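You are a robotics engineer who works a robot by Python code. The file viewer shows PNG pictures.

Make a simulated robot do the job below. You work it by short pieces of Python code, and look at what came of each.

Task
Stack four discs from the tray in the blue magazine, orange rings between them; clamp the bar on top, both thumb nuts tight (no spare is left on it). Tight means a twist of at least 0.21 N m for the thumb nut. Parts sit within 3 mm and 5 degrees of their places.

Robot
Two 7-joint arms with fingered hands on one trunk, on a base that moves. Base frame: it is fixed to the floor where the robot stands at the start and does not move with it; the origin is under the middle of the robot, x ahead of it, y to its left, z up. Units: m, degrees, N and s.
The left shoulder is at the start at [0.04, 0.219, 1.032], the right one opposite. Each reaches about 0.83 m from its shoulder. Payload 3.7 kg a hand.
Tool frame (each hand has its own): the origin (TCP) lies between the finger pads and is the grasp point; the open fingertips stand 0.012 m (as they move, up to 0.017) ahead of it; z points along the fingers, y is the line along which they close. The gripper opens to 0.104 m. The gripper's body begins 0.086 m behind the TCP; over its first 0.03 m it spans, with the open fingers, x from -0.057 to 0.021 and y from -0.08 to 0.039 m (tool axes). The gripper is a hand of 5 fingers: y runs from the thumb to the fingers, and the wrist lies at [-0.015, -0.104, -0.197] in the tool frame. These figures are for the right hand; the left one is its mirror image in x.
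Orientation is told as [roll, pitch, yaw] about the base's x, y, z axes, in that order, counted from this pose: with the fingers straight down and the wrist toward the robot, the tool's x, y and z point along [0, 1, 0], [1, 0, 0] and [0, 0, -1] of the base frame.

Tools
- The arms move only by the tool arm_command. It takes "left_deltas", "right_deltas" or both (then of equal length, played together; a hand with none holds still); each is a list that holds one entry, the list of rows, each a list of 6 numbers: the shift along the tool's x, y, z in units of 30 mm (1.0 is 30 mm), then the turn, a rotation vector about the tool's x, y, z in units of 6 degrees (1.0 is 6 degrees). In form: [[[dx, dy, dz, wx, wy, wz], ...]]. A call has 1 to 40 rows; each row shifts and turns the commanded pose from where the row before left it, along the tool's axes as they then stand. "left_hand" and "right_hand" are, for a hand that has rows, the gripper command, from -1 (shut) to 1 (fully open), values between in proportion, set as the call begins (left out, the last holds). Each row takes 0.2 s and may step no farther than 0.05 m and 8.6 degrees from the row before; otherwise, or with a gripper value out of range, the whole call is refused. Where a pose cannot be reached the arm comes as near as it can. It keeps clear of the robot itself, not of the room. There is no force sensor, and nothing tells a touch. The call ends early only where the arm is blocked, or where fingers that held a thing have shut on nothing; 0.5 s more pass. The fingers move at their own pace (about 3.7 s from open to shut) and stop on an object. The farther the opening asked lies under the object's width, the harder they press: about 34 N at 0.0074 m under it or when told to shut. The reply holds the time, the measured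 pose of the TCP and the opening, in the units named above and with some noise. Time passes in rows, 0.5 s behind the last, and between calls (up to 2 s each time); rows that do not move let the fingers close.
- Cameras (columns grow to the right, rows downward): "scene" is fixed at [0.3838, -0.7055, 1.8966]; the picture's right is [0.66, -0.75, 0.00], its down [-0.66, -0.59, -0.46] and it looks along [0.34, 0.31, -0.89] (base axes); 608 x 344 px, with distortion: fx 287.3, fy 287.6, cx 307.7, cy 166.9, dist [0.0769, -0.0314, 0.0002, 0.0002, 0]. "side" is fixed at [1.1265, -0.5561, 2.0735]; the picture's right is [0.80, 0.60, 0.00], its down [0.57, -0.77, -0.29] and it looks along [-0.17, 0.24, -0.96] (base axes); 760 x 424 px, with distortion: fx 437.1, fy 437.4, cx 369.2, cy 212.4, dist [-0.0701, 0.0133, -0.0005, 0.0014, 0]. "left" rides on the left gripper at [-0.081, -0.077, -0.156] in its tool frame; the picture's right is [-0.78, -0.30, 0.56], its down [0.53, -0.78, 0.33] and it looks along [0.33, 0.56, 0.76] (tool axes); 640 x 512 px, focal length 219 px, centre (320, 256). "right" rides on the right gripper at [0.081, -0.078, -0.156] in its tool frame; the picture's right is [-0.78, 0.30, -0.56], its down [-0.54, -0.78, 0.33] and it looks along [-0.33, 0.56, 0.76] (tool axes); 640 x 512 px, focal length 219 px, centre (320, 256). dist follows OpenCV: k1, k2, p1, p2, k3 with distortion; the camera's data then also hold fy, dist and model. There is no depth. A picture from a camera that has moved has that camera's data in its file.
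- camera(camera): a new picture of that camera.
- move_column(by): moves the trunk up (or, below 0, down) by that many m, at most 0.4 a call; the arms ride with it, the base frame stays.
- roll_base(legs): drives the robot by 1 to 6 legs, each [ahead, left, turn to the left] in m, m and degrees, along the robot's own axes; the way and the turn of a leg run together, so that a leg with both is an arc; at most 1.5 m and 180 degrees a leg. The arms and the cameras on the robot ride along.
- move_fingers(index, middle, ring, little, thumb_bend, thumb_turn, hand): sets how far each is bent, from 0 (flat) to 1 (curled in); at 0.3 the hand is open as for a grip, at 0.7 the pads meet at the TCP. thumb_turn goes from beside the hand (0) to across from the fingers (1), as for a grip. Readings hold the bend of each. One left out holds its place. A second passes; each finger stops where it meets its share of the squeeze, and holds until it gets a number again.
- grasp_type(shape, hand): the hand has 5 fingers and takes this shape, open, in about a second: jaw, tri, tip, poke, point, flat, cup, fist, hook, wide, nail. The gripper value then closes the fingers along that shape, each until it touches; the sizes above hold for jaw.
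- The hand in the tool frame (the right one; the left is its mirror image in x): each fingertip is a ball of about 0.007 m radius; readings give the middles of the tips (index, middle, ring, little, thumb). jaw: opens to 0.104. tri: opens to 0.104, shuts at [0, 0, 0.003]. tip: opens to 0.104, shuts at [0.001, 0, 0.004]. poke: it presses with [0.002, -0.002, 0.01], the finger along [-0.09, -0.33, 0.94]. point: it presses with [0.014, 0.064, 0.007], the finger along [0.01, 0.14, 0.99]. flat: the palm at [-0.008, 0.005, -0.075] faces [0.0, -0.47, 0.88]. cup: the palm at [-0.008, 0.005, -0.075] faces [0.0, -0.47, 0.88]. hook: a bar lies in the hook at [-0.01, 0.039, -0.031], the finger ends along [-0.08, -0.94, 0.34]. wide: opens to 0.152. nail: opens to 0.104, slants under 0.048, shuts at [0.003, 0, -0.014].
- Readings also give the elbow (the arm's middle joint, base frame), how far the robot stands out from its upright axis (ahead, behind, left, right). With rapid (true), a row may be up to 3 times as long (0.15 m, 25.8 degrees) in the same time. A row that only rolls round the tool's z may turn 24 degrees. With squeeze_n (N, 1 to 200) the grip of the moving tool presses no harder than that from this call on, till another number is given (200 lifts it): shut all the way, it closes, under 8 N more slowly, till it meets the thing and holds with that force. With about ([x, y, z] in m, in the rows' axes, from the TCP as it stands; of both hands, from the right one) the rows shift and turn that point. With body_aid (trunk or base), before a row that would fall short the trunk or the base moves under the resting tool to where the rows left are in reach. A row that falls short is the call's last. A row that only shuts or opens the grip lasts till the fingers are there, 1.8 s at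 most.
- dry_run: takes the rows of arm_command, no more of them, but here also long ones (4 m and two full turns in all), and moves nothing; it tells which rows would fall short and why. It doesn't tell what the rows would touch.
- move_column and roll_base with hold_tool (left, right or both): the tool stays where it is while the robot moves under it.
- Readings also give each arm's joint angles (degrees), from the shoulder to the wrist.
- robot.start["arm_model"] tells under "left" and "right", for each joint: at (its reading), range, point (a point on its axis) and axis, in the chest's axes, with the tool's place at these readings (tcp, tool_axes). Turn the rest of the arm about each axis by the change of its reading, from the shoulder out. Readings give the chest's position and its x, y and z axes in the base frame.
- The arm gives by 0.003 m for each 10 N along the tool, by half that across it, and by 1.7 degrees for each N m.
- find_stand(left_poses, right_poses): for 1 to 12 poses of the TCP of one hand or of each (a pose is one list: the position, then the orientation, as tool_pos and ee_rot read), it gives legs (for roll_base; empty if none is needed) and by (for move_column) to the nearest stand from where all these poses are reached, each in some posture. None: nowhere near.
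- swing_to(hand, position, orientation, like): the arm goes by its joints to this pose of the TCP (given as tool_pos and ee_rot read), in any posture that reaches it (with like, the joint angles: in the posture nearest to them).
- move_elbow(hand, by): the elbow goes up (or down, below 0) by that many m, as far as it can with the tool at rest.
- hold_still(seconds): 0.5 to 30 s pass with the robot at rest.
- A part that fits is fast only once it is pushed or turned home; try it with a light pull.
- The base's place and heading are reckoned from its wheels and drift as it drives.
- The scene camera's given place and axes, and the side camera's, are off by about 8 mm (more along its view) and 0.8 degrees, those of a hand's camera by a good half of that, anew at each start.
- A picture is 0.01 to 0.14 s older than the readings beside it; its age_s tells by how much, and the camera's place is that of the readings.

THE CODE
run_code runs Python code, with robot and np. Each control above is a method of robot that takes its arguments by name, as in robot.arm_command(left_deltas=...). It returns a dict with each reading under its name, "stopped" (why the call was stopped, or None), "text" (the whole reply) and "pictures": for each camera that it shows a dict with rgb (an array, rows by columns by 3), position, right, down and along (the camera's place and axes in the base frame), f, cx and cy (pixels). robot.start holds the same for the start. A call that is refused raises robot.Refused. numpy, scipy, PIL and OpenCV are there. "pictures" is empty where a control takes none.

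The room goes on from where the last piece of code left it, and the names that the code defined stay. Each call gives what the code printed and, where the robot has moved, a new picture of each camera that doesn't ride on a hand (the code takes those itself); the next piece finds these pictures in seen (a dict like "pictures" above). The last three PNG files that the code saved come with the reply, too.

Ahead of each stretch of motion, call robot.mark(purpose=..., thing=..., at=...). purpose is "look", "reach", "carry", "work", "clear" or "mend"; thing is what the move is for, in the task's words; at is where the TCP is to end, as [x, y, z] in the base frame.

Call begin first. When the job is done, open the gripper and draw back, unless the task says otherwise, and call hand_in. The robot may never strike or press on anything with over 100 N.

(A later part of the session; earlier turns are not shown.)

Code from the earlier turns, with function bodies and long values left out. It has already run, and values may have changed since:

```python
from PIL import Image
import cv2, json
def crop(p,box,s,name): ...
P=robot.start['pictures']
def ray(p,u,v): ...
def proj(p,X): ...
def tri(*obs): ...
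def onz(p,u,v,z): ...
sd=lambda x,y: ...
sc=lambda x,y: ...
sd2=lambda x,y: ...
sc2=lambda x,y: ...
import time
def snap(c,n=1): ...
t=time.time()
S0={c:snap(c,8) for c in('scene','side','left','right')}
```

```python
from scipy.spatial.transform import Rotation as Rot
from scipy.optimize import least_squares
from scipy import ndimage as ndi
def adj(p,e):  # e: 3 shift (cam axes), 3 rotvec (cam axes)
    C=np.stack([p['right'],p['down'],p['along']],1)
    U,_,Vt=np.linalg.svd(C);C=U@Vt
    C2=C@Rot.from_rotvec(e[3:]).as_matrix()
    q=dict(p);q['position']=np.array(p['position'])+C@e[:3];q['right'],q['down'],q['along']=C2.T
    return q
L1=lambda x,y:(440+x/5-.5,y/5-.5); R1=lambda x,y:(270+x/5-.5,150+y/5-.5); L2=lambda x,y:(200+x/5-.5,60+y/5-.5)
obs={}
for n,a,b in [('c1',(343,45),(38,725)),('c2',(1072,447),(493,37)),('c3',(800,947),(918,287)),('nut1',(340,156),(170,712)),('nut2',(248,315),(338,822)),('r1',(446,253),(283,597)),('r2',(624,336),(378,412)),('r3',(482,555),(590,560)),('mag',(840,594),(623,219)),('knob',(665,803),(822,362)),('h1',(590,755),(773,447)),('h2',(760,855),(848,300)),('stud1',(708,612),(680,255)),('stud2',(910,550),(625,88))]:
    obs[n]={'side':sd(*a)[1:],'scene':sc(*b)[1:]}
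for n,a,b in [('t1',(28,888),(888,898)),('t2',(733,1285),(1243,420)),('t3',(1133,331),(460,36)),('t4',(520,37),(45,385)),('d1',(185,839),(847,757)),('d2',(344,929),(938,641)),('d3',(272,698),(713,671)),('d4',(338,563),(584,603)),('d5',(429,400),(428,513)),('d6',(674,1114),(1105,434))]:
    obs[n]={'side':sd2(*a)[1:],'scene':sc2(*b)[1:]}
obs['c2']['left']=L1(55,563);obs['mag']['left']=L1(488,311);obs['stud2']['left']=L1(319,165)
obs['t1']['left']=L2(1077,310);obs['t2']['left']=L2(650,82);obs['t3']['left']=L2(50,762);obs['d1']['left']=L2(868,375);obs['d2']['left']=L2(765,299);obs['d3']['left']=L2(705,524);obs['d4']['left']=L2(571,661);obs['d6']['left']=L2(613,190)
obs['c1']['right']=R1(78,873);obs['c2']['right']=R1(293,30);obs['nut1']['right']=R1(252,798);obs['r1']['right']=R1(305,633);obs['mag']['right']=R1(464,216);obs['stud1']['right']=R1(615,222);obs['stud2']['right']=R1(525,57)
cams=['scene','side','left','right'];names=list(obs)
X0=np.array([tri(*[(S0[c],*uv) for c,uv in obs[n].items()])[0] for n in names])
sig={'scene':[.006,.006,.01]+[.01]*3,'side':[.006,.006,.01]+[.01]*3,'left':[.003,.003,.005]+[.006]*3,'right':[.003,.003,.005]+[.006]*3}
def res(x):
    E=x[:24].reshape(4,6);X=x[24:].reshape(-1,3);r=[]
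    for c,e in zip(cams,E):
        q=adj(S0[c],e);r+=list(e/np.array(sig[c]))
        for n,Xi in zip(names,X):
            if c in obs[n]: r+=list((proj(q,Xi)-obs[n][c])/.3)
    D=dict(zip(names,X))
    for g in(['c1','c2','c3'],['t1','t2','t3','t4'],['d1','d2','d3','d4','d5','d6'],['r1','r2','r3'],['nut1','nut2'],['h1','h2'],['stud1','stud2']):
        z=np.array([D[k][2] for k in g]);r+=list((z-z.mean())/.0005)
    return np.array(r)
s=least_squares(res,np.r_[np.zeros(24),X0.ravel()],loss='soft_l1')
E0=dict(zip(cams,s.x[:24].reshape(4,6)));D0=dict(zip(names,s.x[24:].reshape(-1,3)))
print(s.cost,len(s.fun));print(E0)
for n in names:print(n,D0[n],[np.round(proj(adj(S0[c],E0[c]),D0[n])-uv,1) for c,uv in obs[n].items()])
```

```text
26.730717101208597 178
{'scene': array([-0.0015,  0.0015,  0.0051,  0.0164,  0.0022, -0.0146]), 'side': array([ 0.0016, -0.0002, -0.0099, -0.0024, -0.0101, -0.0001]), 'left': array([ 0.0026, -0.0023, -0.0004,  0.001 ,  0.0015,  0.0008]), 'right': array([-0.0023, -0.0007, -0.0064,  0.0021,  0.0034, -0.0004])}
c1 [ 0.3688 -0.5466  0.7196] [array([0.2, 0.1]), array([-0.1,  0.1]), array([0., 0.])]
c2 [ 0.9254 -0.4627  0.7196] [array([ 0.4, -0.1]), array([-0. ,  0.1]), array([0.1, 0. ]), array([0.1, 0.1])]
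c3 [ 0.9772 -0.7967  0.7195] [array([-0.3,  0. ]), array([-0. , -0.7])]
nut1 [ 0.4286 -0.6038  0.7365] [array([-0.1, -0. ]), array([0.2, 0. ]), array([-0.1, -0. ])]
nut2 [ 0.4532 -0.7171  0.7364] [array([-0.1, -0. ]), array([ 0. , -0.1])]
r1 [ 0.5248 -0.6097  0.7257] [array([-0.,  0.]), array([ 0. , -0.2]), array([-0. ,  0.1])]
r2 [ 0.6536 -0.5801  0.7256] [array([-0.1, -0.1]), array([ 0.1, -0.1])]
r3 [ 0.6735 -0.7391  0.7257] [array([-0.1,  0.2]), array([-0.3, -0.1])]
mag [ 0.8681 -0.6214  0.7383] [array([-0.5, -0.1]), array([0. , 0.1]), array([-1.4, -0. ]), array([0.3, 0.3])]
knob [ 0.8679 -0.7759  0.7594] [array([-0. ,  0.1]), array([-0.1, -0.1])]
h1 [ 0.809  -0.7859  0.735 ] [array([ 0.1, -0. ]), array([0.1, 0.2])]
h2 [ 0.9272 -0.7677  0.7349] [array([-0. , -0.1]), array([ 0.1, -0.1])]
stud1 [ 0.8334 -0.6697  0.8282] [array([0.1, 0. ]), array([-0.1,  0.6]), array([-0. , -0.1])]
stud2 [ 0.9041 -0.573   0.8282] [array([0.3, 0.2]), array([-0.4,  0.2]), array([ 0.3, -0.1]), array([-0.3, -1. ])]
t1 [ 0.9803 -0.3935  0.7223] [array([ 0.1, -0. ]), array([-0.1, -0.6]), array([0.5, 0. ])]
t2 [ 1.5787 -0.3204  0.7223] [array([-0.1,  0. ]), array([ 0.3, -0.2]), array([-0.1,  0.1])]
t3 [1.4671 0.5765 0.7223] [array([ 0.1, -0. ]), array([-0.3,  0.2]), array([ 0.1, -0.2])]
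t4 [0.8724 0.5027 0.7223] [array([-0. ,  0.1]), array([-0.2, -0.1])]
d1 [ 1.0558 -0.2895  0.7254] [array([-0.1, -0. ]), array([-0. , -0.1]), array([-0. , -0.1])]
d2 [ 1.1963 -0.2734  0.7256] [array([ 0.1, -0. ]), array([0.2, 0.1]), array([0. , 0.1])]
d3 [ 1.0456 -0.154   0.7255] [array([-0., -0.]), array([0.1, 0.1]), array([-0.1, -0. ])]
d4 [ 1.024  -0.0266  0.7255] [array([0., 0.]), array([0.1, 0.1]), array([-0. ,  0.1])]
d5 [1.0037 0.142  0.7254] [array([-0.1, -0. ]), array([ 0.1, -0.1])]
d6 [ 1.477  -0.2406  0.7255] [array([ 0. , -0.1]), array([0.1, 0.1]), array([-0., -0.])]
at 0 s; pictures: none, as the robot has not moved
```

```python
C0={c:adj(S0[c],E0[c]) for c in cams}
def circ(c,r,n=72,a0=0,a1=360):
    t=np.radians(np.linspace(a0,a1,n,endpoint=(a1-a0)!=360));return np.array(c)+r*np.stack([np.cos(t),np.sin(t),0*t],1)
def edges(p,c,r,w=2.5,n=72,chan=None,sign=0,thr=4,a0=0,a1=360):
    img=p.get('fl',p['rgb']).astype(float)
    g=img@np.array(chan if chan is not None else [1/3]*3)
    uv=proj(p,circ(c,r,n,a0,a1));uv2=proj(p,circ(c,r,n,a0+.5,a1+.5));uo=proj(p,circ(c,r*1.02,n,a0,a1))
    T=uv2-uv;N=np.stack([T[:,1],-T[:,0]],1);N/=np.linalg.norm(N,axis=1)[:,None];N*=np.sign(np.sum(N*(uo-uv),1))[:,None]
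    s=np.arange(-w-1,w+1.01,.1);out=[]
    for u,nn in zip(uv,N):
        pts=u+s[:,None]*nn
        if pts.min()<0 or pts[:,0].max()>g.shape[1]-1 or pts[:,1].max()>g.shape[0]-1: continue
        v=ndi.map_coordinates(g,[pts[:,1],pts[:,0]],order=1)
        d=ndi.gaussian_filter1d(v,6,order=1,mode='nearest')*10
        d=np.abs(d) if sign==0 else d*sign
        i=np.argmax(d[10:-10])+10
        if d[i]>thr and 10<i<len(s)-11: out.append(u+s[i]*nn)
    return np.array(out)
def rays(p,uv):
    uv=np.atleast_2d(uv).astype(float);fy=p.get('fy',p['f'])
    if 'dist' in p:
        K=np.array([[p['f'],0,p['cx']],[0,fy,p['cy']],[0,0,1.]])
        xy=cv2.undistortPointsIter(uv[:,None,:].copy(),K,np.array(p['dist']),None,None,(3,100,1e-10))[:,0]
    else: xy=(uv-[p['cx'],p['cy']])/[p['f'],fy]
    return xy[:,:1]*p['right']+xy[:,1:]*p['down']+p['along']
def onzs(p,uv,z):
    d=rays(p,uv);return p['position']+d*((z-p['position'][2])/d[:,2])[:,None]
def fitc(p,c,r,it=3,**k):
    c=np.array(c,float)
    for i in range(it):
        e=edges(p,c,r,**k)
        if len(e)<8:return None
        X=onzs(p,e,c[2])
        s=least_squares(lambda x:np.linalg.norm(X[:,:2]-x[:2],axis=1)-x[2],[c[0],c[1],r],loss='soft_l1',f_scale=.0004)
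        c[:2]=s.x[:2];r=s.x[2]
    return c,round(r,4),len(e),round(float(np.median(np.abs(s.fun))),5)
for n in['d1','d2','d3','d4']:
    for c in['side','scene','left']:print(n,c,fitc(C0[c],D0[n],.055,sign=-1))
for n in['r1','r2','r3']:
    for c in['side','scene']:print(n,c,fitc(C0[c],D0[n],.055,sign=-1,chan=[1,0,0]),fitc(C0[c],D0[n],.038,sign=1,chan=[1,0,0]))
for n in['nut1','nut2']:
    for c in['side','scene']:print(n,c,fitc(C0[c],D0[n],.015,sign=-1,chan=[1,0,0]))
for c in cams:print(c,fitc(C0[c],D0['mag'],.047,sign=1,chan=[0,0,1]),fitc(C0[c],D0['mag']-[0,0,.008],.08,sign=-1,chan=[-1,0,1]))
def gam(p,g=.5): return (255*(p['fl']/255)**g).astype(np.uint8)
crop(gam(S0['left']),(300,90,425,215),8,'a.png')
crop(gam(S0['right']),(190,0,350,140),7,'b.png')
crop(gam(S0['scene']),(270,90,380,170),10,'c.png')
```

```text
d1 side (array([ 1.0561, -0.2891,  0.7254]), np.float64(0.0548), 72, 0.00031)
d1 scene (array([ 1.0563, -0.2888,  0.7254]), np.float64(0.0553), 72, 0.00024)
d1 left (array([ 1.0558, -0.2879,  0.7254]), np.float64(0.0559), 72, 0.00055)
d2 side (array([ 1.197 , -0.273 ,  0.7256]), np.float64(0.0548), 72, 3e-05)
d2 scene (array([ 1.1974, -0.2723,  0.7256]), np.float64(0.0552), 72, 0.00053)
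d2 left (array([ 1.1969, -0.2722,  0.7256]), np.float64(0.0564), 72, 0.00064)
d3 side (array([ 1.0459, -0.1536,  0.7255]), np.float64(0.0548), 72, 0.00031)
d3 scene (array([ 1.046 , -0.1531,  0.7255]), np.float64(0.0554), 72, 0.00051)
d3 left (array([ 1.0456, -0.1526,  0.7255]), np.float64(0.0557), 72, 0.00038)
d4 side (array([ 1.0244, -0.0264,  0.7255]), np.float64(0.0549), 72, 0.00032)
d4 scene (array([ 1.0243, -0.026 ,  0.7255]), np.float64(0.0553), 72, 0.00053)
d4 left (array([ 1.0241, -0.0257,  0.7255]), np.float64(0.0559), 72, 0.00046)
r1 side (array([ 0.5236, -0.6092,  0.7257]), np.float64(0.0541), 72, 0.00032) (array([ 0.5239, -0.6093,  0.7257]), np.float64(0.038), 72, 0.00033)
r1 scene (array([ 0.5251, -0.6088,  0.7257]), np.float64(0.0544), 72, 0.00035) (array([ 0.5247, -0.6091,  0.7257]), np.float64(0.0378), 72, 0.00035)
r2 side (array([ 0.6529, -0.5797,  0.7256]), np.float64(0.0541), 72, 0.0003) (array([ 0.653 , -0.5798,  0.7256]), np.float64(0.0381), 72, 0.00033)
r2 scene (array([ 0.6543, -0.5792,  0.7256]), np.float64(0.0545), 72, 0.00037) (array([ 0.6542, -0.579 ,  0.7256]), np.float64(0.0379), 72, 0.00036)
r3 side (array([ 0.6732, -0.7385,  0.7257]), np.float64(0.0541), 72, 0.00032) (array([ 0.6736, -0.7387,  0.7257]), np.float64(0.0379), 72, 0.0003)
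r3 scene (array([ 0.6752, -0.7389,  0.7257]), np.float64(0.0544), 72, 0.00034) (array([ 0.675 , -0.739 ,  0.7257]), np.float64(0.0378), 72, 0.00037)
nut1 side (array([ 0.4294, -0.6036,  0.7365]), np.float64(0.0138), 72, 3e-05)
nut1 scene (array([ 0.4287, -0.6036,  0.7365]), np.float64(0.0137), 72, 3e-05)
nut2 side (array([ 0.4542, -0.7173,  0.7364]), np.float64(0.0138), 72, 2e-05)
nut2 scene (array([ 0.4531, -0.7179,  0.7364]), np.float64(0.0135), 72, 0.0003)
scene (array([ 0.8685, -0.6215,  0.7383]), np.float64(0.0461), 72, 0.00043) (array([ 0.8703, -0.6215,  0.7303]), np.float64(0.0794), 72, 0.00046)
side (array([ 0.8699, -0.6212,  0.7383]), np.float64(0.0458), 72, 0.00027) (array([ 0.8694, -0.6214,  0.7303]), np.float64(0.0785), 72, 0.00026)
left (array([ 0.8668, -0.6185,  0.7383]), np.float64(0.047), 72, 0.00058) (array([ 0.8689, -0.6198,  0.7303]), np.float64(0.0819), 71, 0.00148)
right (array([ 0.8675, -0.6212,  0.7383]), np.float64(0.0467), 71, 0.00096) (array([ 0.8738, -0.6219,  0.7303]), np.float64(0.0828), 72, 0.00196)
at 0 s; pictures: a.png, b.png, c.png
```

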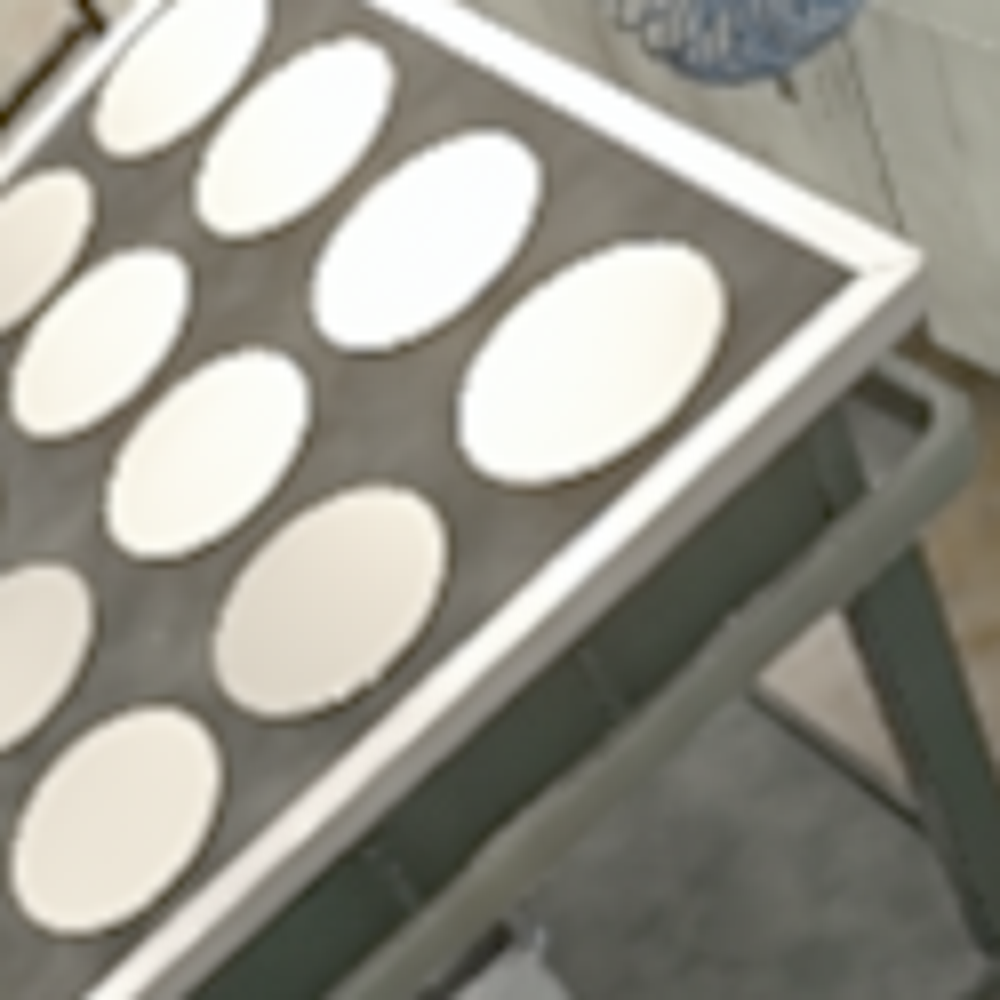

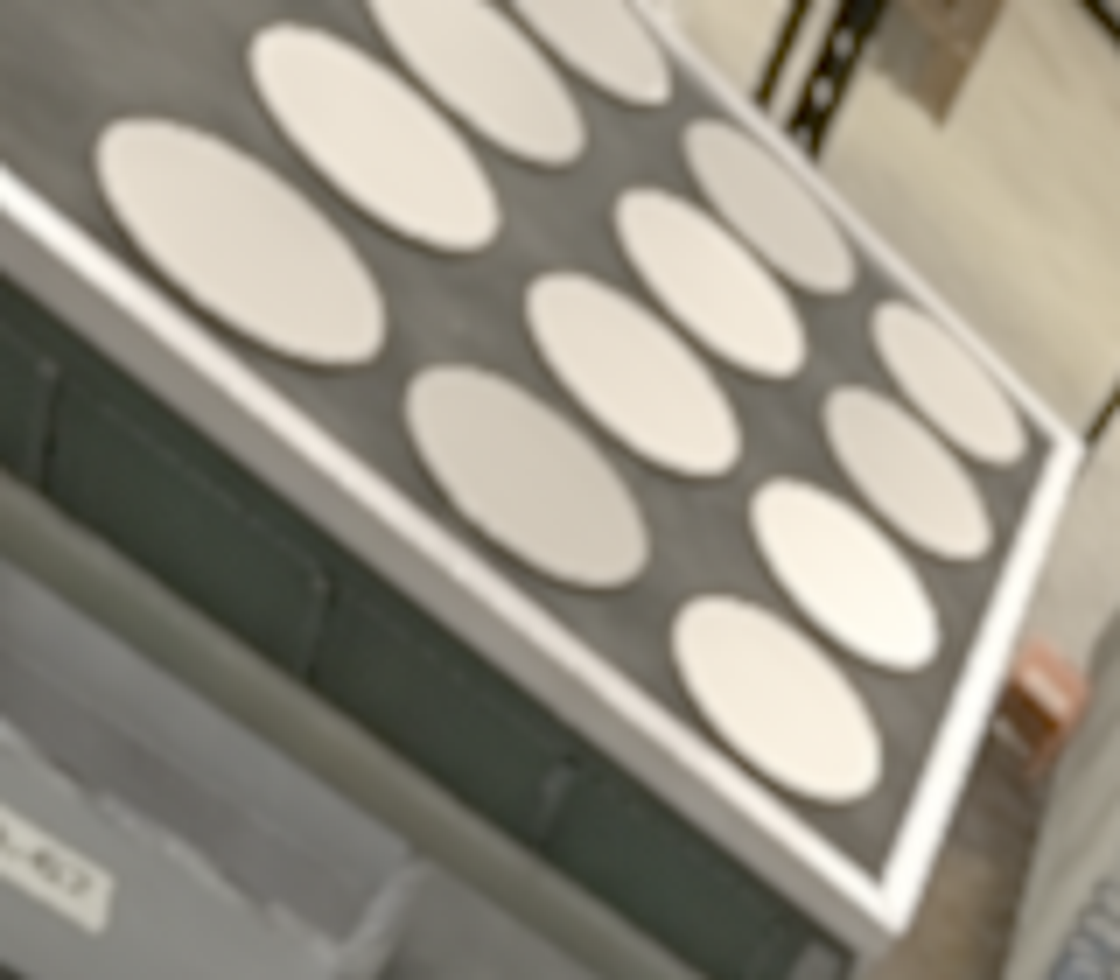

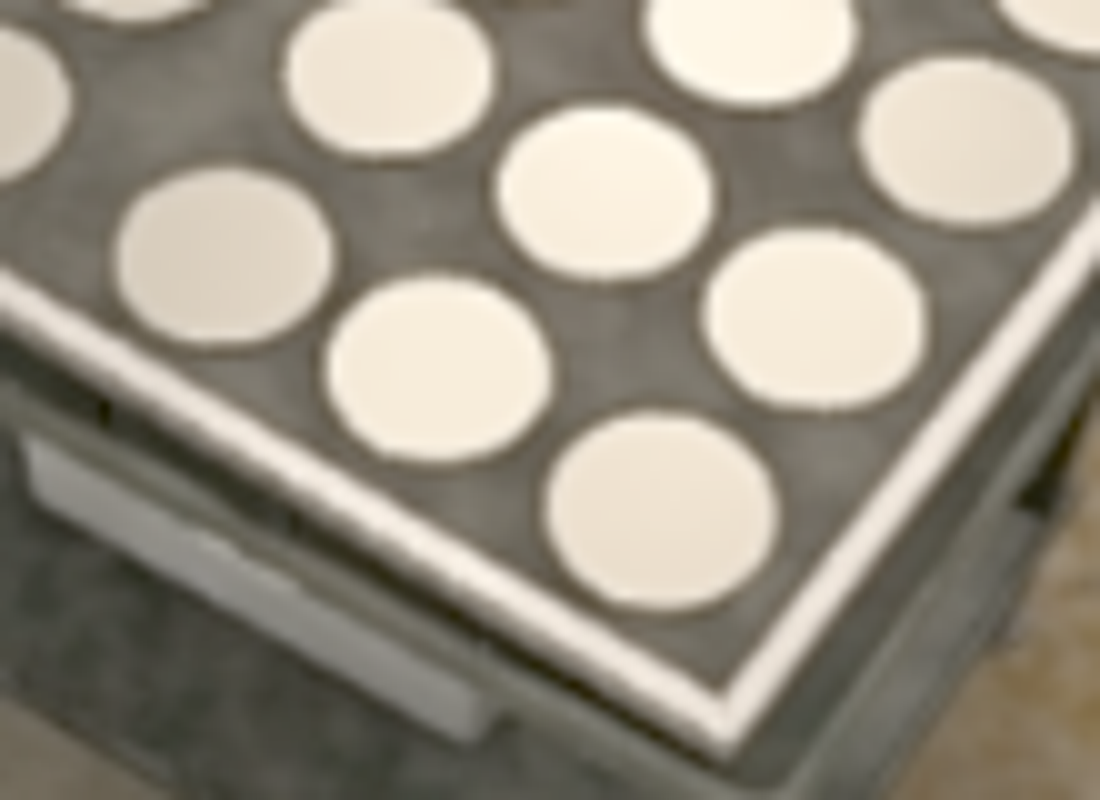

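```python
sA=lambda x,y:(C0['side'],230+x/9-.5,270+y/9-.5); lA=lambda x,y:(C0['left'],480+x/9-.5,y/9-.5)
print('p144 top',tri(sA(480,148),lA(572,410),(C0['right'],*R1(497,160))))
print('p-36 top',tri(sA(568,513),lA(556,38),(C0['right'],*R1(600,146))))
print('s2 top',tri(sA(692,272),lA(216,293),(C0['right'],*R1(525,57))))
print('s2 thread bottom',tri(lA(204,425),(C0['right'],*R1(494,82)),(C0['scene'],*sc(615,108)[1:])))
print('p144 base',tri(sA(528,186),lA(502,762),(C0['right'],*R1(412,230))))
print('s1 base',tri(sA(402,399),lA(855,457),(C0['right'],*R1(505,296))))
for z in(.2,.25,.3):
    X=onzs(C0['side'],[(203,108),(250,58),(307,97),(262,150)],z);print(z,X[:,:2].ravel())
print('floor',onzs(C0['side'],[(262,164),(311,120),(295,155)],0.03))
print('cart',onzs(C0['side'],[(376,288),(381,301)],.62),onzs(C0['scene'],[(207,92),(345,173)],.62))
print('fence foot',onzs(C0['side'],[(364,78),(625,215)],0),'bench',onzs(C0['side'],[(0,185),(112,45)],.75))
AM=robot.start['arm_model']
def fk(h,q):
    m=AM[h];R=np.eye(3);t=np.zeros(3);pts=[];axs=[]
    for i in range(7):
        a=np.array(m['axis'][i]);a/=np.linalg.norm(a);p=np.array(m['point'][i])
        pts.append(R@p+t);axs.append(R@a)
        Ri=cv2.Rodrigues(a*np.radians(q[i]-m['at'][i]))[0]
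        t=R@(p-Ri@p)+t;R=R@Ri
    return R@np.array(m['tcp'])+t,R@np.array(m['tool_axes']).T,np.array(pts),np.array(axs)
RB=np.array([[0,1,0],[1,0,0],[0,0,-1.]]).T
def Rof(rpy):return Rot.from_euler('xyz',rpy,degrees=True).as_matrix()@RB
def rpyof(R):return Rot.from_matrix(R@RB.T).as_euler('xyz',degrees=True)
for h in('left','right'):
    p,R,pts,axs=fk(h,[0,0,0,0,0,0,0]);print(h,p,pts,axs,sep='\n')
```

```text
p144 top (array([ 0.8205, -0.5852,  0.8128]), [0.0005, 0.0005, 0.0009])
p-36 top (array([ 0.9165, -0.6571,  0.8131]), [0.0007, 0.0013, 0.0019])
s2 top (array([ 0.9036, -0.5742,  0.8278]), [0.0006, 0.0016, 0.0017])
s2 thread bottom (array([ 0.9037, -0.5737,  0.8008]), [0.0015, 0.0011, 0.001])
p144 base (array([ 0.8225, -0.5866,  0.7337]), [0.0004, 0.0019, 0.002])
s1 base (array([ 0.8338, -0.6686,  0.7345]), [0.0012, 0.0018, 0.0022])
0.2 [-0.2129 -0.1695 -0.217   0.1874  0.1688  0.1829  0.1777 -0.1663]
0.25 [-0.1772 -0.1798 -0.1813  0.1677  0.1943  0.1633  0.203  -0.1767]
0.3 [-0.1416 -0.1901 -0.1455  0.1479  0.2198  0.1436  0.2283 -0.187 ]
floor [[ 0.1437 -0.1903  0.03  ]
 [ 0.1877  0.1547  0.03  ]
 [ 0.2488 -0.0506  0.03  ]]
cart [[ 1.0274 -0.4068  0.62  ]
 [ 1.0661 -0.4314  0.62  ]] [[ 0.87    0.5054  0.62  ]
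 [ 0.9996 -0.4095  0.62  ]]
fence foot [[0.2452 0.5419 0.    ]
 [1.7784 0.6969 0.    ]] bench [[-0.2072 -0.9243  0.75  ]
 [-0.3007 -0.2929  0.75  ]]
left
[ 0.0047  0.2046 -0.8303]
[[ 0.0397  0.1531  0.0002]
 [ 0.0398  0.2216  0.    ]
 [ 0.0397  0.2215 -0.0951]
 [ 0.0599  0.221  -0.3171]
 [ 0.0399  0.2207 -0.4108]
 [ 0.04    0.2202 -0.61  ]
 [ 0.0401  0.22   -0.665 ]]
[[ 0.     -1.      0.0024]
 [ 1.     -0.      0.0003]
 [-0.0003  0.0024  1.    ]
 [ 0.     -1.      0.0024]
 [-0.0003  0.0024  1.    ]
 [ 0.0001 -1.      0.0024]
 [-0.0003  0.0024  1.    ]]
right
[ 0.0045 -0.2036 -0.8294]
[[ 0.0397 -0.1481  0.001 ]
 [ 0.0397 -0.2166  0.0011]
 [ 0.0397 -0.2168 -0.0941]
 [ 0.0597 -0.2174 -0.3161]
 [ 0.0397 -0.2176 -0.4099]
 [ 0.0398 -0.2181 -0.609 ]
 [ 0.0398 -0.2182 -0.664 ]]
[[ 0.     -1.      0.0024]
 [-1.      0.     -0.0003]
 [ 0.0003 -0.0024 -1.    ]
 [-0.0001 -1.      0.0024]
 [ 0.0003 -0.0024 -1.    ]
 [-0.     -1.      0.0023]
 [ 0.0003 -0.0023 -1.    ]]
at 0 s; pictures: none, as the robot has not moved
```

```python
def ik(h,p,R,q0,it=60,center=0.02):
    rg=np.array(AM[h]['range']);q=np.array(q0,float);mid=rg.mean(1);half=(rg[:,1]-rg[:,0])/2
    for k in range(it):
        t,Rc,pts,axs=fk(h,q)
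        e=np.r_[p-t,.2*cv2.Rodrigues(R@Rc.T)[0].ravel()]
        J=np.vstack([np.cross(axs,t-pts).T,.2*axs.T])
        Jp=J.T@np.linalg.inv(J@J.T+1e-4*np.eye(6))
        u=(q-mid)/half
        dq=np.degrees(Jp@e+(np.eye(7)-Jp@J)@(-center*10*u**5 if k<it-8 else 0*u))
        m=np.abs(dq).max()
        if m>15:dq*=15/m
        q=np.clip(q+dq,rg[:,0]+3,rg[:,1]-3)
        if m<.05:break
    t,Rc,_,_=fk(h,q)
    err=np.linalg.norm(p-t)+.2*np.linalg.norm(cv2.Rodrigues(R@Rc.T)[0])
    return q,err
def tochest(st,p,rpy):
    Rz=Rot.from_euler('z',st[2],degrees=True).as_matrix()
    return Rz.T@(np.array(p)-[st[0],st[1],st[3]]),Rz.T@Rof(rpy)
def track(h,st,q,p,rpy,n=10):
    p1,R1_=tochest(st,p,rpy);p0,R0,_,_=fk(h,q);rv=cv2.Rodrigues(R1_@R0.T)[0]
    for s in np.linspace(0,1,n+1)[1:]:
        q,err=ik(h,p0+s*(p1-p0),cv2.Rodrigues(rv*s)[0]@R0,q,it=20)
    return q,err
def yawrange(h,st,q,p,y0):
    q,_=track(h,st,q,p,[0,0,y0]);out=[]
    for sg in(-1,1):
        qq=q.copy();y=y0
        while abs(y-y0)<300:
            q2,err=track(h,st,qq,p,[0,0,y+sg*10],1)
            if err>.001:break
            qq=q2;y+=sg*10
        out.append((y,np.round(qq)))
    return out
for st in[(.6,-.15,-45,1.13),(.6,-.15,-45,1.2),(.62,-.17,-60,1.2)]:
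    print(st)
    q=AM['left']['at']
    for n,y in[('d1',-38),('mag',-66),('mag',-156),('d3',-38),('d4',-38),('d5',-38),('d2',-38),('mag',24)]:
        q,err=track('left',st,q,D0[n],[0,0,y]);print(' L',n,y,np.round(q),round(err,4),fk('left',q)[2][3])
    for n in('stud1','stud2'):print(' L',n,yawrange('left',st,q,D0[n],-80))
    q=AM['right']['at']
    for n,y in[('r2',-60),('mag',-6),('mag',-96),('r1',-60),('r3',-60),('knob',-60),('nut1',-60),('nut2',-60)]:
        q,err=track('right',st,q,D0[n],[0,0,y]);print(' R',n,y,np.round(q),round(err,4),fk('right',q)[2][3])
    for n in('stud1','stud2'):print(' R',n,yawrange('right',st,q,D0[n],-30))
```

```text
(0.6, -0.15, -45, 1.13)
 L d1 -38 [  61.   56. -100.  119. -161.   66.  -87.] 0.0063 [ 0.2069  0.4744 -0.0954]
 L mag -66 [  76.   -7. -109.   64. -134.   51. -106.] 0.0001 [ 0.3408  0.1643 -0.0841]
 L mag -156 [  67.  -18.  -63.   10.  -82.   68. -169.] 0.4339 [ 0.3162  0.1052 -0.105 ]
 L d3 -38 [  21.   80.  -69.  133. -161.   57.  -91.] 0.09 [ 0.0724  0.5307 -0.0661]
 L d4 -38 [  92.  115. -144.  136. -161.   37. -103.] 0.0961 [-0.0809  0.5149 -0.0201]
 L d5 -38 [  75.  136. -139.  118. -144.   -3. -153.] 0.0003 [-0.1773  0.4501  0.0406]
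 L d2 -38 [  54.   61.  -81.   97. -146.   47. -115.] 0.0 [ 0.1783  0.4902 -0.0982]
 L mag 24 [  67.  -20. -105.    7. -124.   94.  -55.] 0.3376 [ 0.3055  0.0947 -0.1195]
 L stud1 [(-100, array([  82.,  -11., -101.,   53., -100.,   42., -166.])), (-60, array([  84.,  -18., -105.,   55., -123.,   60., -108.]))]
 L stud2 [(-100, array([  89.,   11., -109.,   82., -104.,   36., -155.])), (10, array([  87.,  -19., -110.,   53., -110.,   96.,  -51.]))]
 R r2 -60 [ 24.  67. -68. 131.   7. -73.  90.] 0.0 [ 0.1041 -0.5017 -0.1239]
 R mag -6 [ 49.  42. -68.  91.  56. -47.   8.] 0.0 [ 0.234  -0.4144 -0.1543]
 R mag -96 [  45.   19.  -62.   86.   11. -103.   99.] 0.0 [ 0.2637 -0.3022 -0.2076]
 R r1 -60 [  7.  93. -67. 132.  -7. -48. 109.] 0.0001 [ 0.0478 -0.5344  0.0015]
 R r3 -60 [ 28.  64. -52. 104.  28. -55.  64.] 0.0 [ 0.1213 -0.4962 -0.1262]
 R knob -60 [ 52.  32. -56.  72.  29. -64.  52.] 0.0 [ 0.2653 -0.3722 -0.16  ]
 R nut1 -60 [ 14. 107. -89. 130. -35. -38. 134.] 0.0 [ 0.0229 -0.5261  0.0714]
 R nut2 -60 [ 27. 101. -81. 113.  -0. -21. 104.] 0.0001 [ 0.0239 -0.5316  0.0407]
 R stud1 [(-170, array([  89.,   13., -112.,   54.,   93., -107.,  165.])), (110, array([  78.,   14.,  -83.,   26.,  105., -111., -140.]))]
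 R stud2 [(-160, array([  89.,   -2., -113.,   52.,   95., -107.,  167.])), (120, array([  78.,    2.,  -85.,   29.,  106., -109., -135.]))]
(0.6, -0.15, -45, 1.2)
 L d1 -38 [  56.   51. -105.  108. -161.   60.  -81.] 0.0599 [ 0.2159  0.4554 -0.1237]
 L mag -66 [  67.  -11. -112.   51. -139.   44. -107.] 0.0001 [ 0.3194  0.1427 -0.1286]
 L mag -156 [  62.  -20.  -61.    5.  -81.   62. -169.] 0.4851 [ 0.3021  0.0964 -0.1283]
 L d3 -38 [  88.  -20.  -88.    5.  -94.   86. -169.] 0.6244 [ 0.3309  0.0944 -0.0065]
 L d4 -38 [  62.  -20.  -88.    5.  -90.   86. -169.] 0.6901 [ 0.2983  0.094  -0.1336]
 L d5 -38 [  45.  -20.  -89.    5.  -90.   86. -169.] 0.8382 [ 0.2455  0.0939 -0.2058]
 L d2 -38 [  82.  -20.  -83.    5.  -87.   83. -169.] 0.6099 [ 0.3283  0.0944 -0.0388]
 L mag 24 [  62.  -20. -108.   20. -127.   91.  -46.] 0.2374 [ 0.2934  0.095  -0.1435]
 L stud1 [(-90, array([  75.,  -14., -106.,   47., -112.,   38., -149.])), (-70, array([  75.,  -18., -107.,   48., -126.,   48., -119.]))]
 L stud2 [(-100, array([  83.,    8., -114.,   75., -108.,   29., -153.])), (0, array([  77.,  -18., -111.,   53., -122.,   89.,  -56.]))]
 R r2 -60 [ 18.  61. -69. 119.  -1. -66.  93.] 0.0 [ 0.0997 -0.4845 -0.1591]
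 R mag -6 [ 46.  38. -72.  81.  55. -38.   5.] 0.0 [ 0.233  -0.3964 -0.176 ]
 R mag -96 [ 32.  10. -48.  76.  -7. -93.  91.] 0.0 [ 0.2195 -0.2593 -0.2575]
 R r1 -60 [-27.  77. -32. 120. -11. -45.  99.] 0.0 [ 0.017  -0.5231 -0.0799]
 R r3 -60 [ 18.  55. -45.  93.  21. -49.  60.] 0.0 [ 0.1129 -0.4682 -0.1788]
 R knob -60 [ 45.  26. -50.  61.  21. -56.  48.] 0.0 [ 0.2557 -0.3413 -0.196 ]
 R nut1 -60 [-16.  94. -64. 119. -39. -43. 139.] 0.0 [ 0.0495 -0.5343  0.0042]
 R nut2 -60 [  6.  90. -67. 103. -17. -22. 119.] 0.0001 [ 0.0494 -0.534  -0.0134]
 R stud1 [(-200, array([  73.,   -2.,  -89.,   11.,   78., -110.,  168.])), (90, array([  69.,   16.,  -70.,   24.,   98., -100., -128.]))]
 R stud2 [(-100, array([  52.,   11.,  -69.,   82.,   17., -110.,  110.])), (110, array([  71.,   -3.,  -76.,   15.,   96., -103., -137.]))]
(0.62, -0.17, -60, 1.2)
 L d1 -38 [  46.   68. -105.  123. -161.   67.  -66.] 0.1387 [ 0.1331  0.5093 -0.0975]
 L mag -66 [  70.   10. -113.   77. -150.   55.  -86.] 0.0001 [ 0.3328  0.2563 -0.1178]
 L mag -156 [  62.   -7.  -63.   10.  -83.   63. -169.] 0.4418 [ 0.3192  0.1656 -0.1405]
 L d3 -38 [ -21.   84.  -54.  136. -161.   65.  -61.] 0.2763 [ 0.0344  0.5356 -0.0484]
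 L d4 -38 [ -22.   94.  -83.  141. -161.   85.  -42.] 0.4826 [ 0.0421  0.5394 -0.0017]
 L d5 -38 [ -51.   95.  -84.  141. -161.  109.  -36.] 0.6801 [0.049  0.5392 0.0042]
 L d2 -38 [  -9.   68.  -28.  102. -161.   42. -108.] 0.0163 [ 0.0379  0.5118 -0.1296]
 L mag 24 [  61.  -20. -108.   10. -120.   89.  -46.] 0.1225 [ 0.2923  0.0949 -0.1454]
 L stud1 [(-110, array([  82.,    9., -113.,   72., -108.,   30., -153.])), (-10, array([  77.,  -18., -110.,   45., -121.,   88.,  -58.]))]
 L stud2 [(-110, array([  84.,   31., -114.,   95., -121.,   29., -146.])), (90, array([  73.,  -20., -102.,    8.,  -87.,  110.,   -1.]))]
 R r2 -60 [ 20.  47. -66. 115.   1. -66.  74.] 0.0 [ 0.1252 -0.4386 -0.2097]
 R mag -6 [ 48.  21. -72.  73.  56. -42.  -6.] 0.0 [ 0.2689 -0.3114 -0.1977]
 R mag -96 [ 37.  -2. -59.  67.  -6. -89.  90.] 0.0 [ 0.2396 -0.191  -0.2447]
 R r1 -60 [ -0.  67. -49. 118.   2. -45.  74.] 0.0 [ 0.0526 -0.5038 -0.1344]
 R r3 -60 [ 30.  41. -54.  87.  22. -51.  48.] 0.0 [ 0.1771 -0.411  -0.2096]
 R knob -60 [ 52.   9. -59.  49.  22. -52.  43.] 0.0 [ 0.2956 -0.2478 -0.1848]
 R nut1 -60 [-12.  85. -50. 118. -16. -32. 101.] 0.0 [ 0.0442 -0.5317 -0.0406]
 R nut2 -60 [ 14.  76. -56. 100.  25. -25.  60.] 0.0 [ 0.0728 -0.5209 -0.0847]
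 R stud1 [(-170, array([  69.,  -14.,  -77.,   23.,   46., -109.,  146.])), (70, array([  70.,   -1.,  -66.,   16.,   95.,  -94., -117.]))]
 R stud2 [(-140, array([  64.,  -17.,  -83.,   44.,   39., -111.,  139.])), (80, array([  68.,   -9.,  -72.,   25.,   97.,  -91., -110.]))]
at 0 s; pictures: none, as the robot has not moved
```

```python
D0['d7']=fitc(C0['side'],onz(C0['side'],*sd2(426,790)[1:],.7255),.055,sign=-1)[0];print(D0['d7'])
for st in[(.55,-.15,-15,1.15),(.6,-.15,-20,1.15),(.55,-.15,-25,1.15),(.5,-.17,-10,1.15)]:
    print(st)
    q=AM['right']['at']
    for n,y in[('r2',-60),('mag',-6),('d1',0),('d3',20),('d4',45),('d7',20),('d2',10),('mag',-6),('mag',-96),('r1',-60),('r3',-40),('knob',-40),('nut1',-60),('nut2',-60)]:
        q,err=track('right',st,q,D0[n],[0,0,y],5);print(' R',n,y,np.round(q),round(err,4),fk('right',q)[2][3])
    for n in('stud1','stud2'):print(' R',n,yawrange('right',st,q,D0[n],-30))
```

```text
[ 1.1869 -0.143   0.7255]
(0.55, -0.15, -15, 1.15)
 R r2 -60 [ 30.  87. -99. 136.  -7. -74. 134.] 0.0 [ 0.0553 -0.5324 -0.0316]
 R mag -6 [ 38.  76. -72. 104.  41. -30.  43.] 0.0 [ 0.102  -0.5205 -0.0683]
 R d1 0 [ 46.  17. -70.  84.  20. -64.  52.] 0.0 [ 0.2675 -0.2905 -0.2079]
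 R d3 20 [ 49.   3. -77.  76.  25. -58.  40.] 0.0 [ 0.2811 -0.214  -0.2057]
 R d4 45 [ 52. -13. -82.  59.  40. -48.  16.] 0.0001 [ 0.2812 -0.1267 -0.1851]
 R d7 20 [ 63. -20. -85.  18.  60. -34.  13.] 0.0378 [ 0.3012 -0.0897 -0.1277]
 R d2 10 [ 65. -16. -70.   9.  59. -33.   2.] 0.0002 [ 0.3151 -0.1135 -0.1198]
 R mag -6 [ 32.  76. -65. 104.  42. -31.  41.] 0.0 [ 0.0978 -0.5198 -0.0745]
 R mag -96 [  31.   49.  -51.  100.   22. -104.  118.] 0.0 [ 0.1644 -0.4465 -0.1796]
 R r1 -60 [-11.  98. -87. 132. -34. -68. 160.] 0.0 [ 0.0451 -0.5335  0.0252]
 R r3 -40 [ 22.  99. -83. 108. -13. -25. 125.] 0.0 [ 0.0313 -0.5331  0.0298]
 R knob -40 [ 31.  75. -54.  87.  45. -40.  55.] 0.0 [ 0.1    -0.5188 -0.0769]
 R nut1 -60 [   1.   97. -118.  126.  -53.  -75.  169.] 0.0244 [ 0.03   -0.5336  0.0227]
 R nut2 -60 [  55.  119. -137.  113.  -50.  -31.  161.] 0.0 [-0.0845 -0.5004  0.0722]
 R stud1 [(-150, array([  80.,   57.,  -98.,   88.,   76., -109.,  167.])), (170, array([  82.,   54., -102.,   70.,   99., -108., -169.]))]
 R stud2 [(-130, array([  84.,   42., -105.,   90.,   76., -107.,  165.])), (180, array([  84.,   38., -104.,   68.,  102., -107., -165.]))]
(0.6, -0.15, -20, 1.15)
 R r2 -60 [  31.   89. -104.  137.  -13.  -72.  134.] 0.0 [ 0.0492 -0.5334 -0.0235]
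 R mag -6 [ 37.  77. -73. 108.  40. -29.  41.] 0.0 [ 0.0985 -0.5217 -0.066 ]
 R d1 0 [ 43.  16. -72.  91.  17. -67.  52.] 0.0 [ 0.2545 -0.2888 -0.2219]
 R d3 20 [ 45.   2. -79.  84.  21. -63.  42.] 0.0 [ 0.2663 -0.2113 -0.2218]
 R d4 45 [ 47. -13. -84.  69.  34. -53.  20.] 0.0001 [ 0.264  -0.1262 -0.2051]
 R d7 20 [ 59. -20. -78.  27.  46. -39.  16.] 0.0411 [ 0.2925 -0.0901 -0.1443]
 R d2 10 [ 59.  -4. -76.  43.  43. -43.  24.] 0.0001 [ 0.3127 -0.1728 -0.1557]
 R mag -6 [ 30.  76. -64. 108.  41. -30.  38.] 0.0 [ 0.0931 -0.5209 -0.0736]
 R mag -96 [  27.   48.  -49.  106.   18. -105.  116.] 0.0 [ 0.1516 -0.4445 -0.1901]
 R r1 -60 [-11.  99. -89. 130. -41. -66. 162.] 0.0 [ 0.0458 -0.533   0.0312]
 R r3 -40 [ 23.  99. -85. 108. -18. -22. 126.] 0.0 [ 0.0296 -0.5329  0.0308]
 R knob -40 [ 29.  75. -53.  91.  44. -40.  53.] 0.0 [ 0.0971 -0.5195 -0.0763]
 R nut1 -60 [   3.   98. -122.  122.  -58.  -72.  169.] 0.0308 [ 0.0277 -0.533   0.0297]
 R nut2 -60 [  65.  125. -139.  109.  -55.  -20.  155.] 0.0 [-0.1222 -0.4837  0.0601]
 R stud1 [(-150, array([  79.,   58.,  -98.,   95.,   75., -109.,  168.])), (170, array([  83.,   55., -103.,   78.,   98., -107., -167.]))]
 R stud2 [(-130, array([  85.,   42., -106.,   98.,   76., -107.,  168.])), (190, array([  86.,   39., -108.,   81.,   98., -105., -168.]))]
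(0.55, -0.15, -25, 1.15)
 R r2 -60 [ 26.  79. -84. 133.   0. -74. 118.] 0.0 [ 0.0777 -0.524  -0.0705]
 R mag -6 [ 46.  62. -73.  98.  49. -36.  29.] 0.0 [ 0.1627 -0.4882 -0.1091]
 R d1 0 [ 49.   5. -73.  73.  22. -60.  45.] 0.0 [ 0.283  -0.2238 -0.2034]
 R d3 20 [ 50.  -9. -80.  65.  28. -54.  33.] 0.0001 [ 0.2804 -0.1501 -0.1956]
 R d4 45 [ 52. -20. -85.  48.  47. -45.   6.] 0.0806 [ 0.2691 -0.0898 -0.1788]
 R d7 20 [ 63. -20. -95.  20.  63. -34.  14.] 0.1667 [ 0.2987 -0.0897 -0.1326]
 R d2 10 [  66.  -17. -102.   19.   77.  -29.   14.] 0.0527 [ 0.3097 -0.1033 -0.1226]
 R mag -6 [ 51.  63. -79.  98.  49. -34.  31.] 0.0 [ 0.1683 -0.4895 -0.0991]
 R mag -96 [  42.   37.  -61.   92.   20. -103.  113.] 0.0 [ 0.2231 -0.3957 -0.1869]
 R r1 -60 [ -3.  97. -78. 133. -25. -60. 142.] 0.0 [ 0.0449 -0.5338  0.0207]
 R r3 -40 [ 13.  88. -59. 105.  18. -27.  84.] 0.0 [ 0.0559 -0.5332 -0.0222]
 R knob -40 [ 41.  58. -53.  79.  44. -48.  41.] 0.0 [ 0.1673 -0.4772 -0.1286]
 R nut1 -60 [   2.  102. -103.  129.  -48.  -62.  161.] 0.0002 [ 0.0334 -0.5307  0.0496]
 R nut2 -60 [  39.  109. -115.  115.  -37.  -31.  150.] 0.0 [-0.0221 -0.5216  0.0658]
 R stud1 [(-160, array([  86.,   39., -108.,   72.,   86., -106.,  168.])), (160, array([  81.,   36., -100.,   53.,  101., -110., -168.]))]
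 R stud2 [(-140, array([  87.,   24., -110.,   73.,   84., -105.,  165.])), (170, array([  82.,   21., -101.,   49.,  102., -110., -166.]))]
(0.5, -0.17, -10, 1.15)
 R r2 -60 [ 27.  83. -92. 136.  -1. -81. 135.] 0.0 [ 0.0659 -0.529  -0.0517]
 R mag -6 [ 37.  75. -70. 103.  39. -33.  48.] 0.0 [ 0.1064 -0.5179 -0.0752]
 R d1 0 [ 49.  14. -69.  74.  22. -61.  52.] 0.0 [ 0.2812 -0.2784 -0.1961]
 R d3 20 [ 52.   0. -75.  64.  28. -54.  38.] 0.0 [ 0.2938 -0.1993 -0.1891]
 R d4 45 [ 56. -18. -80.  42.  48. -43.   8.] 0.0001 [ 0.2876 -0.1019 -0.1614]
 R d7 20 [  65.  -16. -100.   17.   74.  -28.   16.] 0.0801 [ 0.3105 -0.1131 -0.1294]
 R d2 10 [ 66. -16. -93.   5.  86. -29.  -2.] 0.0596 [ 0.3127 -0.1102 -0.1223]
 R mag -6 [  -1.  -20. -122.    5.   60.  -56. -169.] 1.1291 [ 0.0218 -0.0928 -0.2911]
 R mag -96 [ -63.  -20. -108.    5.   72.  -77. -169.] 1.5216 [-0.2228 -0.0905 -0.1263]
 R r1 -60 [ -63.  -20. -116.    5.   67.  -65. -169.] 1.252 [-0.2243 -0.0914 -0.1241]
 R r3 -40 [ -63.  -20. -117.    5.   69.  -69. -169.] 1.485 [-0.2246 -0.0916 -0.1237]
 R knob -40 [ -63.  -20. -122.    5.   68.  -70. -169.] 1.6287 [-0.2256 -0.0924 -0.1225]
 R nut1 -60 [ -63.  -20. -119.    5.   71.  -60. -169.] 1.1885 [-0.2249 -0.0919 -0.1233]
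 R nut2 -60 [ -63.  -20. -118.    5.   72.  -68. -169.] 1.268 [-0.2248 -0.0918 -0.1234]
 R stud1 [(-30, array([ -63.,  -20., -127.,    5.,   67.,  -66., -169.])), (-30, array([ -63.,  -20., -127.,    5.,   67.,  -66., -169.]))]
 R stud2 [(-30, array([ -63.,  -20., -127.,    5.,   66.,  -66., -169.])), (-30, array([ -63.,  -20., -127.,    5.,   66.,  -66., -169.]))]
at 0 s; pictures: none, as the robot has not moved
```

```python
from scipy.interpolate import CubicSpline, PchipInterpolator
LOG=[];CMD={h:(np.array(robot.start[h+'_tool_pos']),Rof([0,0,0])) for h in('left','right')}
def torows(p,R,poses):
    rows=[]
    for p1,R1_ in poses:
        rows.append([float(x) for x in np.r_[R.T@(p1-p)/.03,Rot.from_matrix(R.T@R1_).as_rotvec(degrees=True)/6]]);p,R=p1,R1_
    return rows
def plan(h,way,v=.04,w=7.,blend=.04,start=None,nmin=2):
    # way: list of [x,y,z,roll,pitch,yaw]; corners rounded, speed eased at both ends
    p,R=start or CMD[h]
    W=np.array([np.r_[p,rpyof(R)]]+[list(x) for x in way],float)
    W[0,5]+=360*np.round((W[1,5]-W[0,5])/360)
    cost=lambda d:np.maximum(np.linalg.norm(d[:,:3],axis=1)/v,np.linalg.norm(d[:,3:],axis=1)/w)
    pts=[W[0]]
    for i in range(1,len(W)-1):
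        a,b=W[i-1]-W[i],W[i+1]-W[i]
        fa=min(.5,blend/max(np.linalg.norm(a[:3]),1e-9));fb=min(.5,blend/max(np.linalg.norm(b[:3]),1e-9))
        for t in np.linspace(0,1,15):pts.append(W[i]+(1-t)**2*fa*a+t*t*fb*b)
    pts.append(W[-1]);pts=np.array(pts)
    s=np.r_[0,np.cumsum(cost(np.diff(pts,axis=0))+1e-9)]
    n=nmin
    while True:
        k=np.arange(n);pr=np.minimum(1,np.minimum((k+.7)/2.5,(n-k-.5)/3))
        if pr.sum()>=s[-1]:break
        n+=1
    ss=np.cumsum(pr)/pr.sum()*s[-1]
    Q=np.stack([np.interp(ss,s,pts[:,j]) for j in range(6)],1)
    return [(q[:3],Rof(q[3:])) for q in Q]
def brief(r,h='right'):
    print('t',r['time'],'stop',r['stopped'],'pos',r[h+'_tool_pos'],'rot',r[h+'_ee_rot'],'err mm',np.round((np.array(r[h+'_tool_pos'])-CMD[h][0])*1e3,1),'w',r[h+'_gripper_width'],'q',r[h+'_joint angles'],'chest z',r['chest position'][2])
def play(h,poses,grip=None,**kw):
    global LAST
    rows=torows(*CMD[h],poses)
    for i in range(0,len(rows),40):
        a={h+'_deltas':[rows[i:i+40]]}
        if grip is not None and i==0:a[h+'_hand']=grip
        r=robot.arm_command(**a,**kw);LOG.append({k:v for k,v in r.items() if k!='pictures'});LAST=r
        if r['stopped']:
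            print(r['text']);CMD[h]=(np.array(r[h+'_tool_pos']),Rof(r[h+'_ee_rot']));return r
    CMD[h]=poses[-1];brief(r,h);return r
def go(h,way,grip=None,v=.04,w=7.,blend=.04,nmin=2,**kw):return play(h,plan(h,way,v,w,blend,nmin=nmin),grip,**kw)
def dry(h,way,**k):
    rows=torows(*CMD[h],plan(h,way,**k));r=robot.dry_run(**{h+'_deltas':[rows]});print(len(rows),r['text'])
dry('left',[[.42,.36,1.03,0,0,10]])
print(track('left',(0,0,0,1.033),AM['left']['at'],[.42,.36,1.03],[0,0,10]),track('left',(0,0,0,1.033),AM['left']['at'],[.42,.36,1.03],[0,0,40]))
crop(S0['side'],(0,300,380,424),3,'a.png');crop(S0['scene'],(390,130,608,344),4,'b.png')
```

```text
15 every row is in reach
left fingertips at the last pose, as now bent (base frame): [[0.478, 0.366, 1.028], [0.476, 0.383, 1.027], [0.474, 0.4, 1.031], [0.469, 0.414, 1.05], [0.362, 0.351, 1.029]]
(array([ 121.4394,   75.9228,  -85.6199,  114.862 ,  -96.1475,   93.8222, -133.3349]), np.float64(1.0460561554551486e-07)) (array([ 132.2548,   67.4867, -100.1794,  115.6543, -101.075 ,  105.7867, -100.6055]), np.float64(9.452067409187463e-08))
at 0 s; pictures: scene, side, a.png, b.png
```

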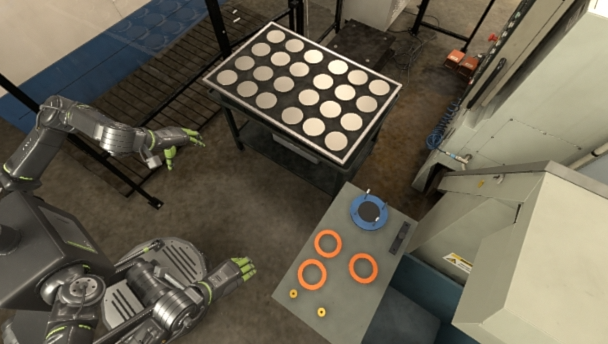

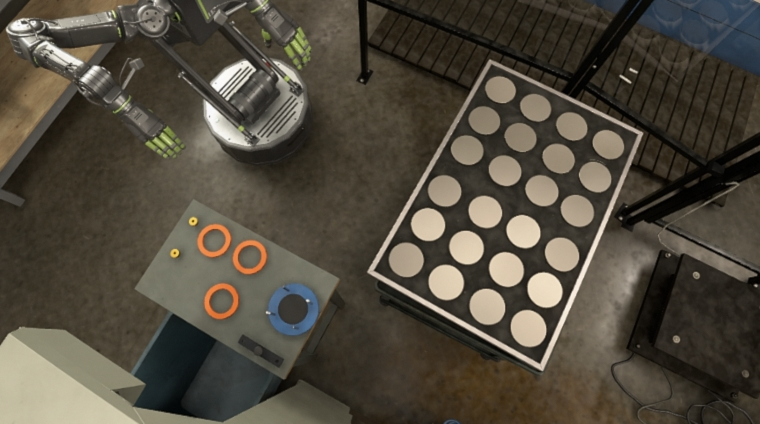

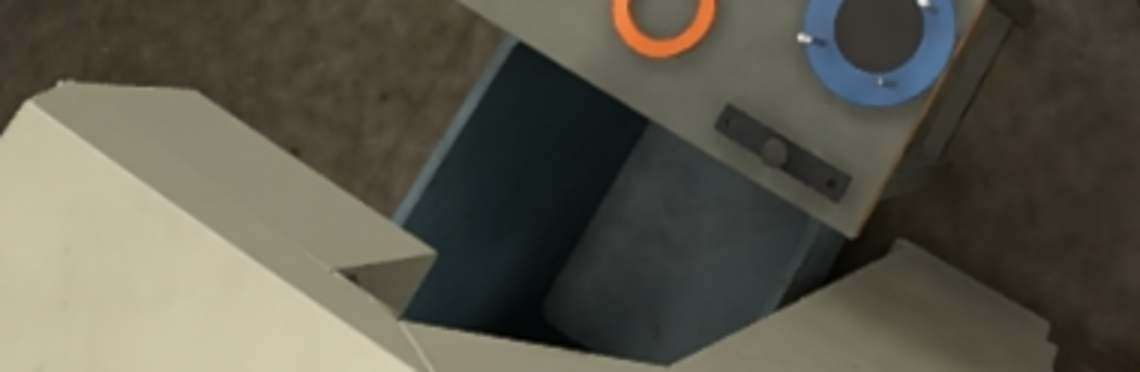

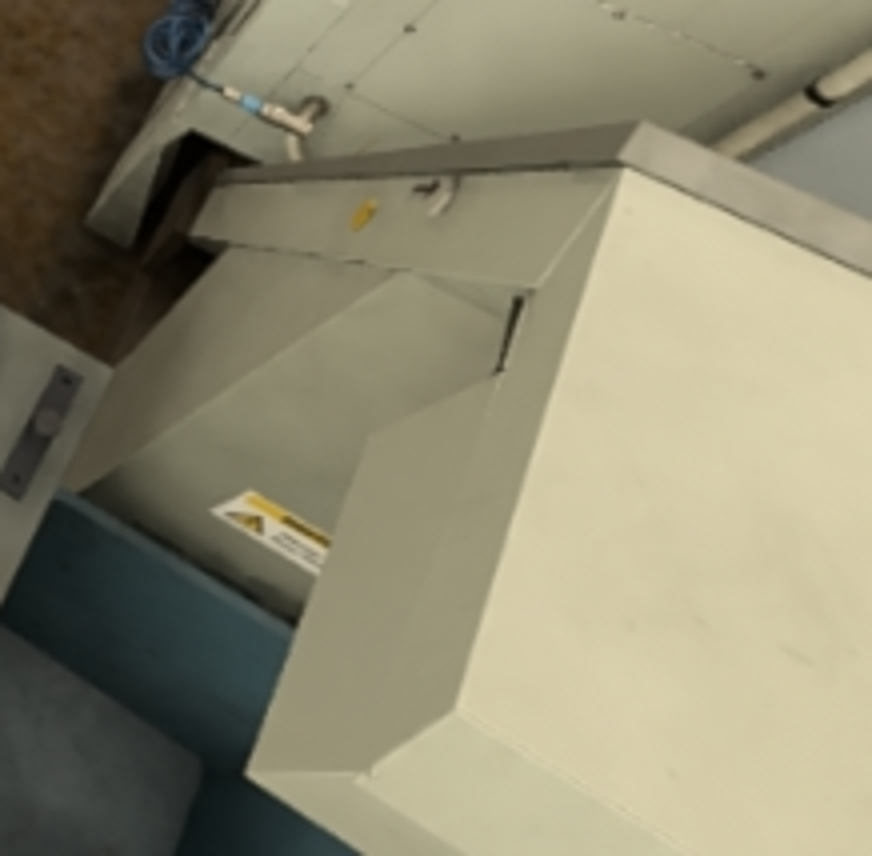

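```python
s3=lambda x,y:(C0['side'],x/3-.5,300+y/3-.5);c3=lambda x,y:(C0['scene'],390+x/4-.5,130+y/4-.5)
for a,b in[((194,90),(248,773)),((436,254),(370,435)),((65,82),(366,776)),((30,100),(458,710)),((335,269),(497,373)),((400,320),(530,290)),((668,364),(400,271))]:print(tri(s3(*a),c3(*b)))
for z in(.3,.5,.7,.9):print(onz(*s3(898,240),z))
```

```text
(array([ 0.6   , -0.9285,  1.1808]), [0.0008, 0.0008])
(array([ 0.8133, -0.8958,  1.1805]), [0.0003, 0.0003])
(array([ 0.5987, -0.9294,  1.2982]), [0.0007, 0.0007])
(array([ 0.6264, -0.9241,  1.3532]), [0.0013, 0.0013])
(array([ 0.8139, -0.8946,  1.3015]), [0.0002, 0.0002])
(array([ 0.8657, -0.887 ,  1.3069]), [0.0006, 0.0006])
(array([ 0.9722, -0.8715,  1.1201]), [0.0021, 0.0021])
[ 0.9769 -0.8374  0.3   ]
[ 0.994 -0.806  0.5  ]
[ 1.0111 -0.7746  0.7   ]
[ 1.0282 -0.7432  0.9   ]
at 0 s; pictures: none, as the robot has not moved
```

```python
robot.mark(purpose='reach',thing='stand between the tray and the magazine',at=[0.80,-0.68,0.99])
r=robot.roll_base(legs=[[0.616,-0.0706,-15]]);print(r['text']);LAST=r
S1={c:snap(c,4) for c in cams}
crop(S1['right'],(0,0,640,512),2,'a.png');crop(S1['left'],(0,0,640,512),2,'b.png')
```

```text
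time: 4.0
left_tool_pos: [1.0465, -0.3656, 1.075]
left_ee_rot: [0.1, 0.0, -14.4]
left_gripper_width: 0.1037
left_shape: jaw
left_bend: [0.3, 0.3, 0.3, 0.3, 0.3, 0.97]
left_fingertips: [[-0.0068, 0.0578, 0.0035], [0.0112, 0.0587, 0.0032], [0.0286, 0.0598, 0.0001], [0.0427, 0.0579, -0.0191], [-0.0003, -0.0594, 0.0012]]
left_joint angles: [118.0, -0.9, -79.4, 74.3, -101.6, 97.8, -106.4]
left_elbow: [0.9615, -0.0447, 1.1834]
right_tool_pos: [0.8085, -0.6804, 0.9904]
right_ee_rot: [0.2, 0.2, -14.4]
right_gripper_width: 0.1037
right_shape: jaw
right_bend: [0.3, 0.3, 0.3, 0.3, 0.3, 0.97]
right_fingertips: [[0.0062, 0.0585, 0.0035], [-0.0108, 0.0591, 0.0041], [-0.0289, 0.059, 0.0006], [-0.0437, 0.0564, -0.0187], [-0.0003, -0.0588, 0.002]]
right_joint angles: [45.7, 123.7, -33.6, 117.6, 113.5, -56.9, 7.8]
right_elbow: [0.4171, -0.6049, 1.1594]
trunk travel left (down, up): [-0.269, 0.202]
robot x, y, heading: [0.604, -0.1508, -14.6]
stands out: [0.558, 0.412, 0.271, 0.56]
chest position: [0.6037, -0.1543, 1.0314]
chest axes: [[0.9685, -0.2489, -0.0007], [0.2489, 0.9685, 0.0026], [0.0, -0.0027, 1.0]]
at 4 s; pictures: scene, side, a.png, b.png
```

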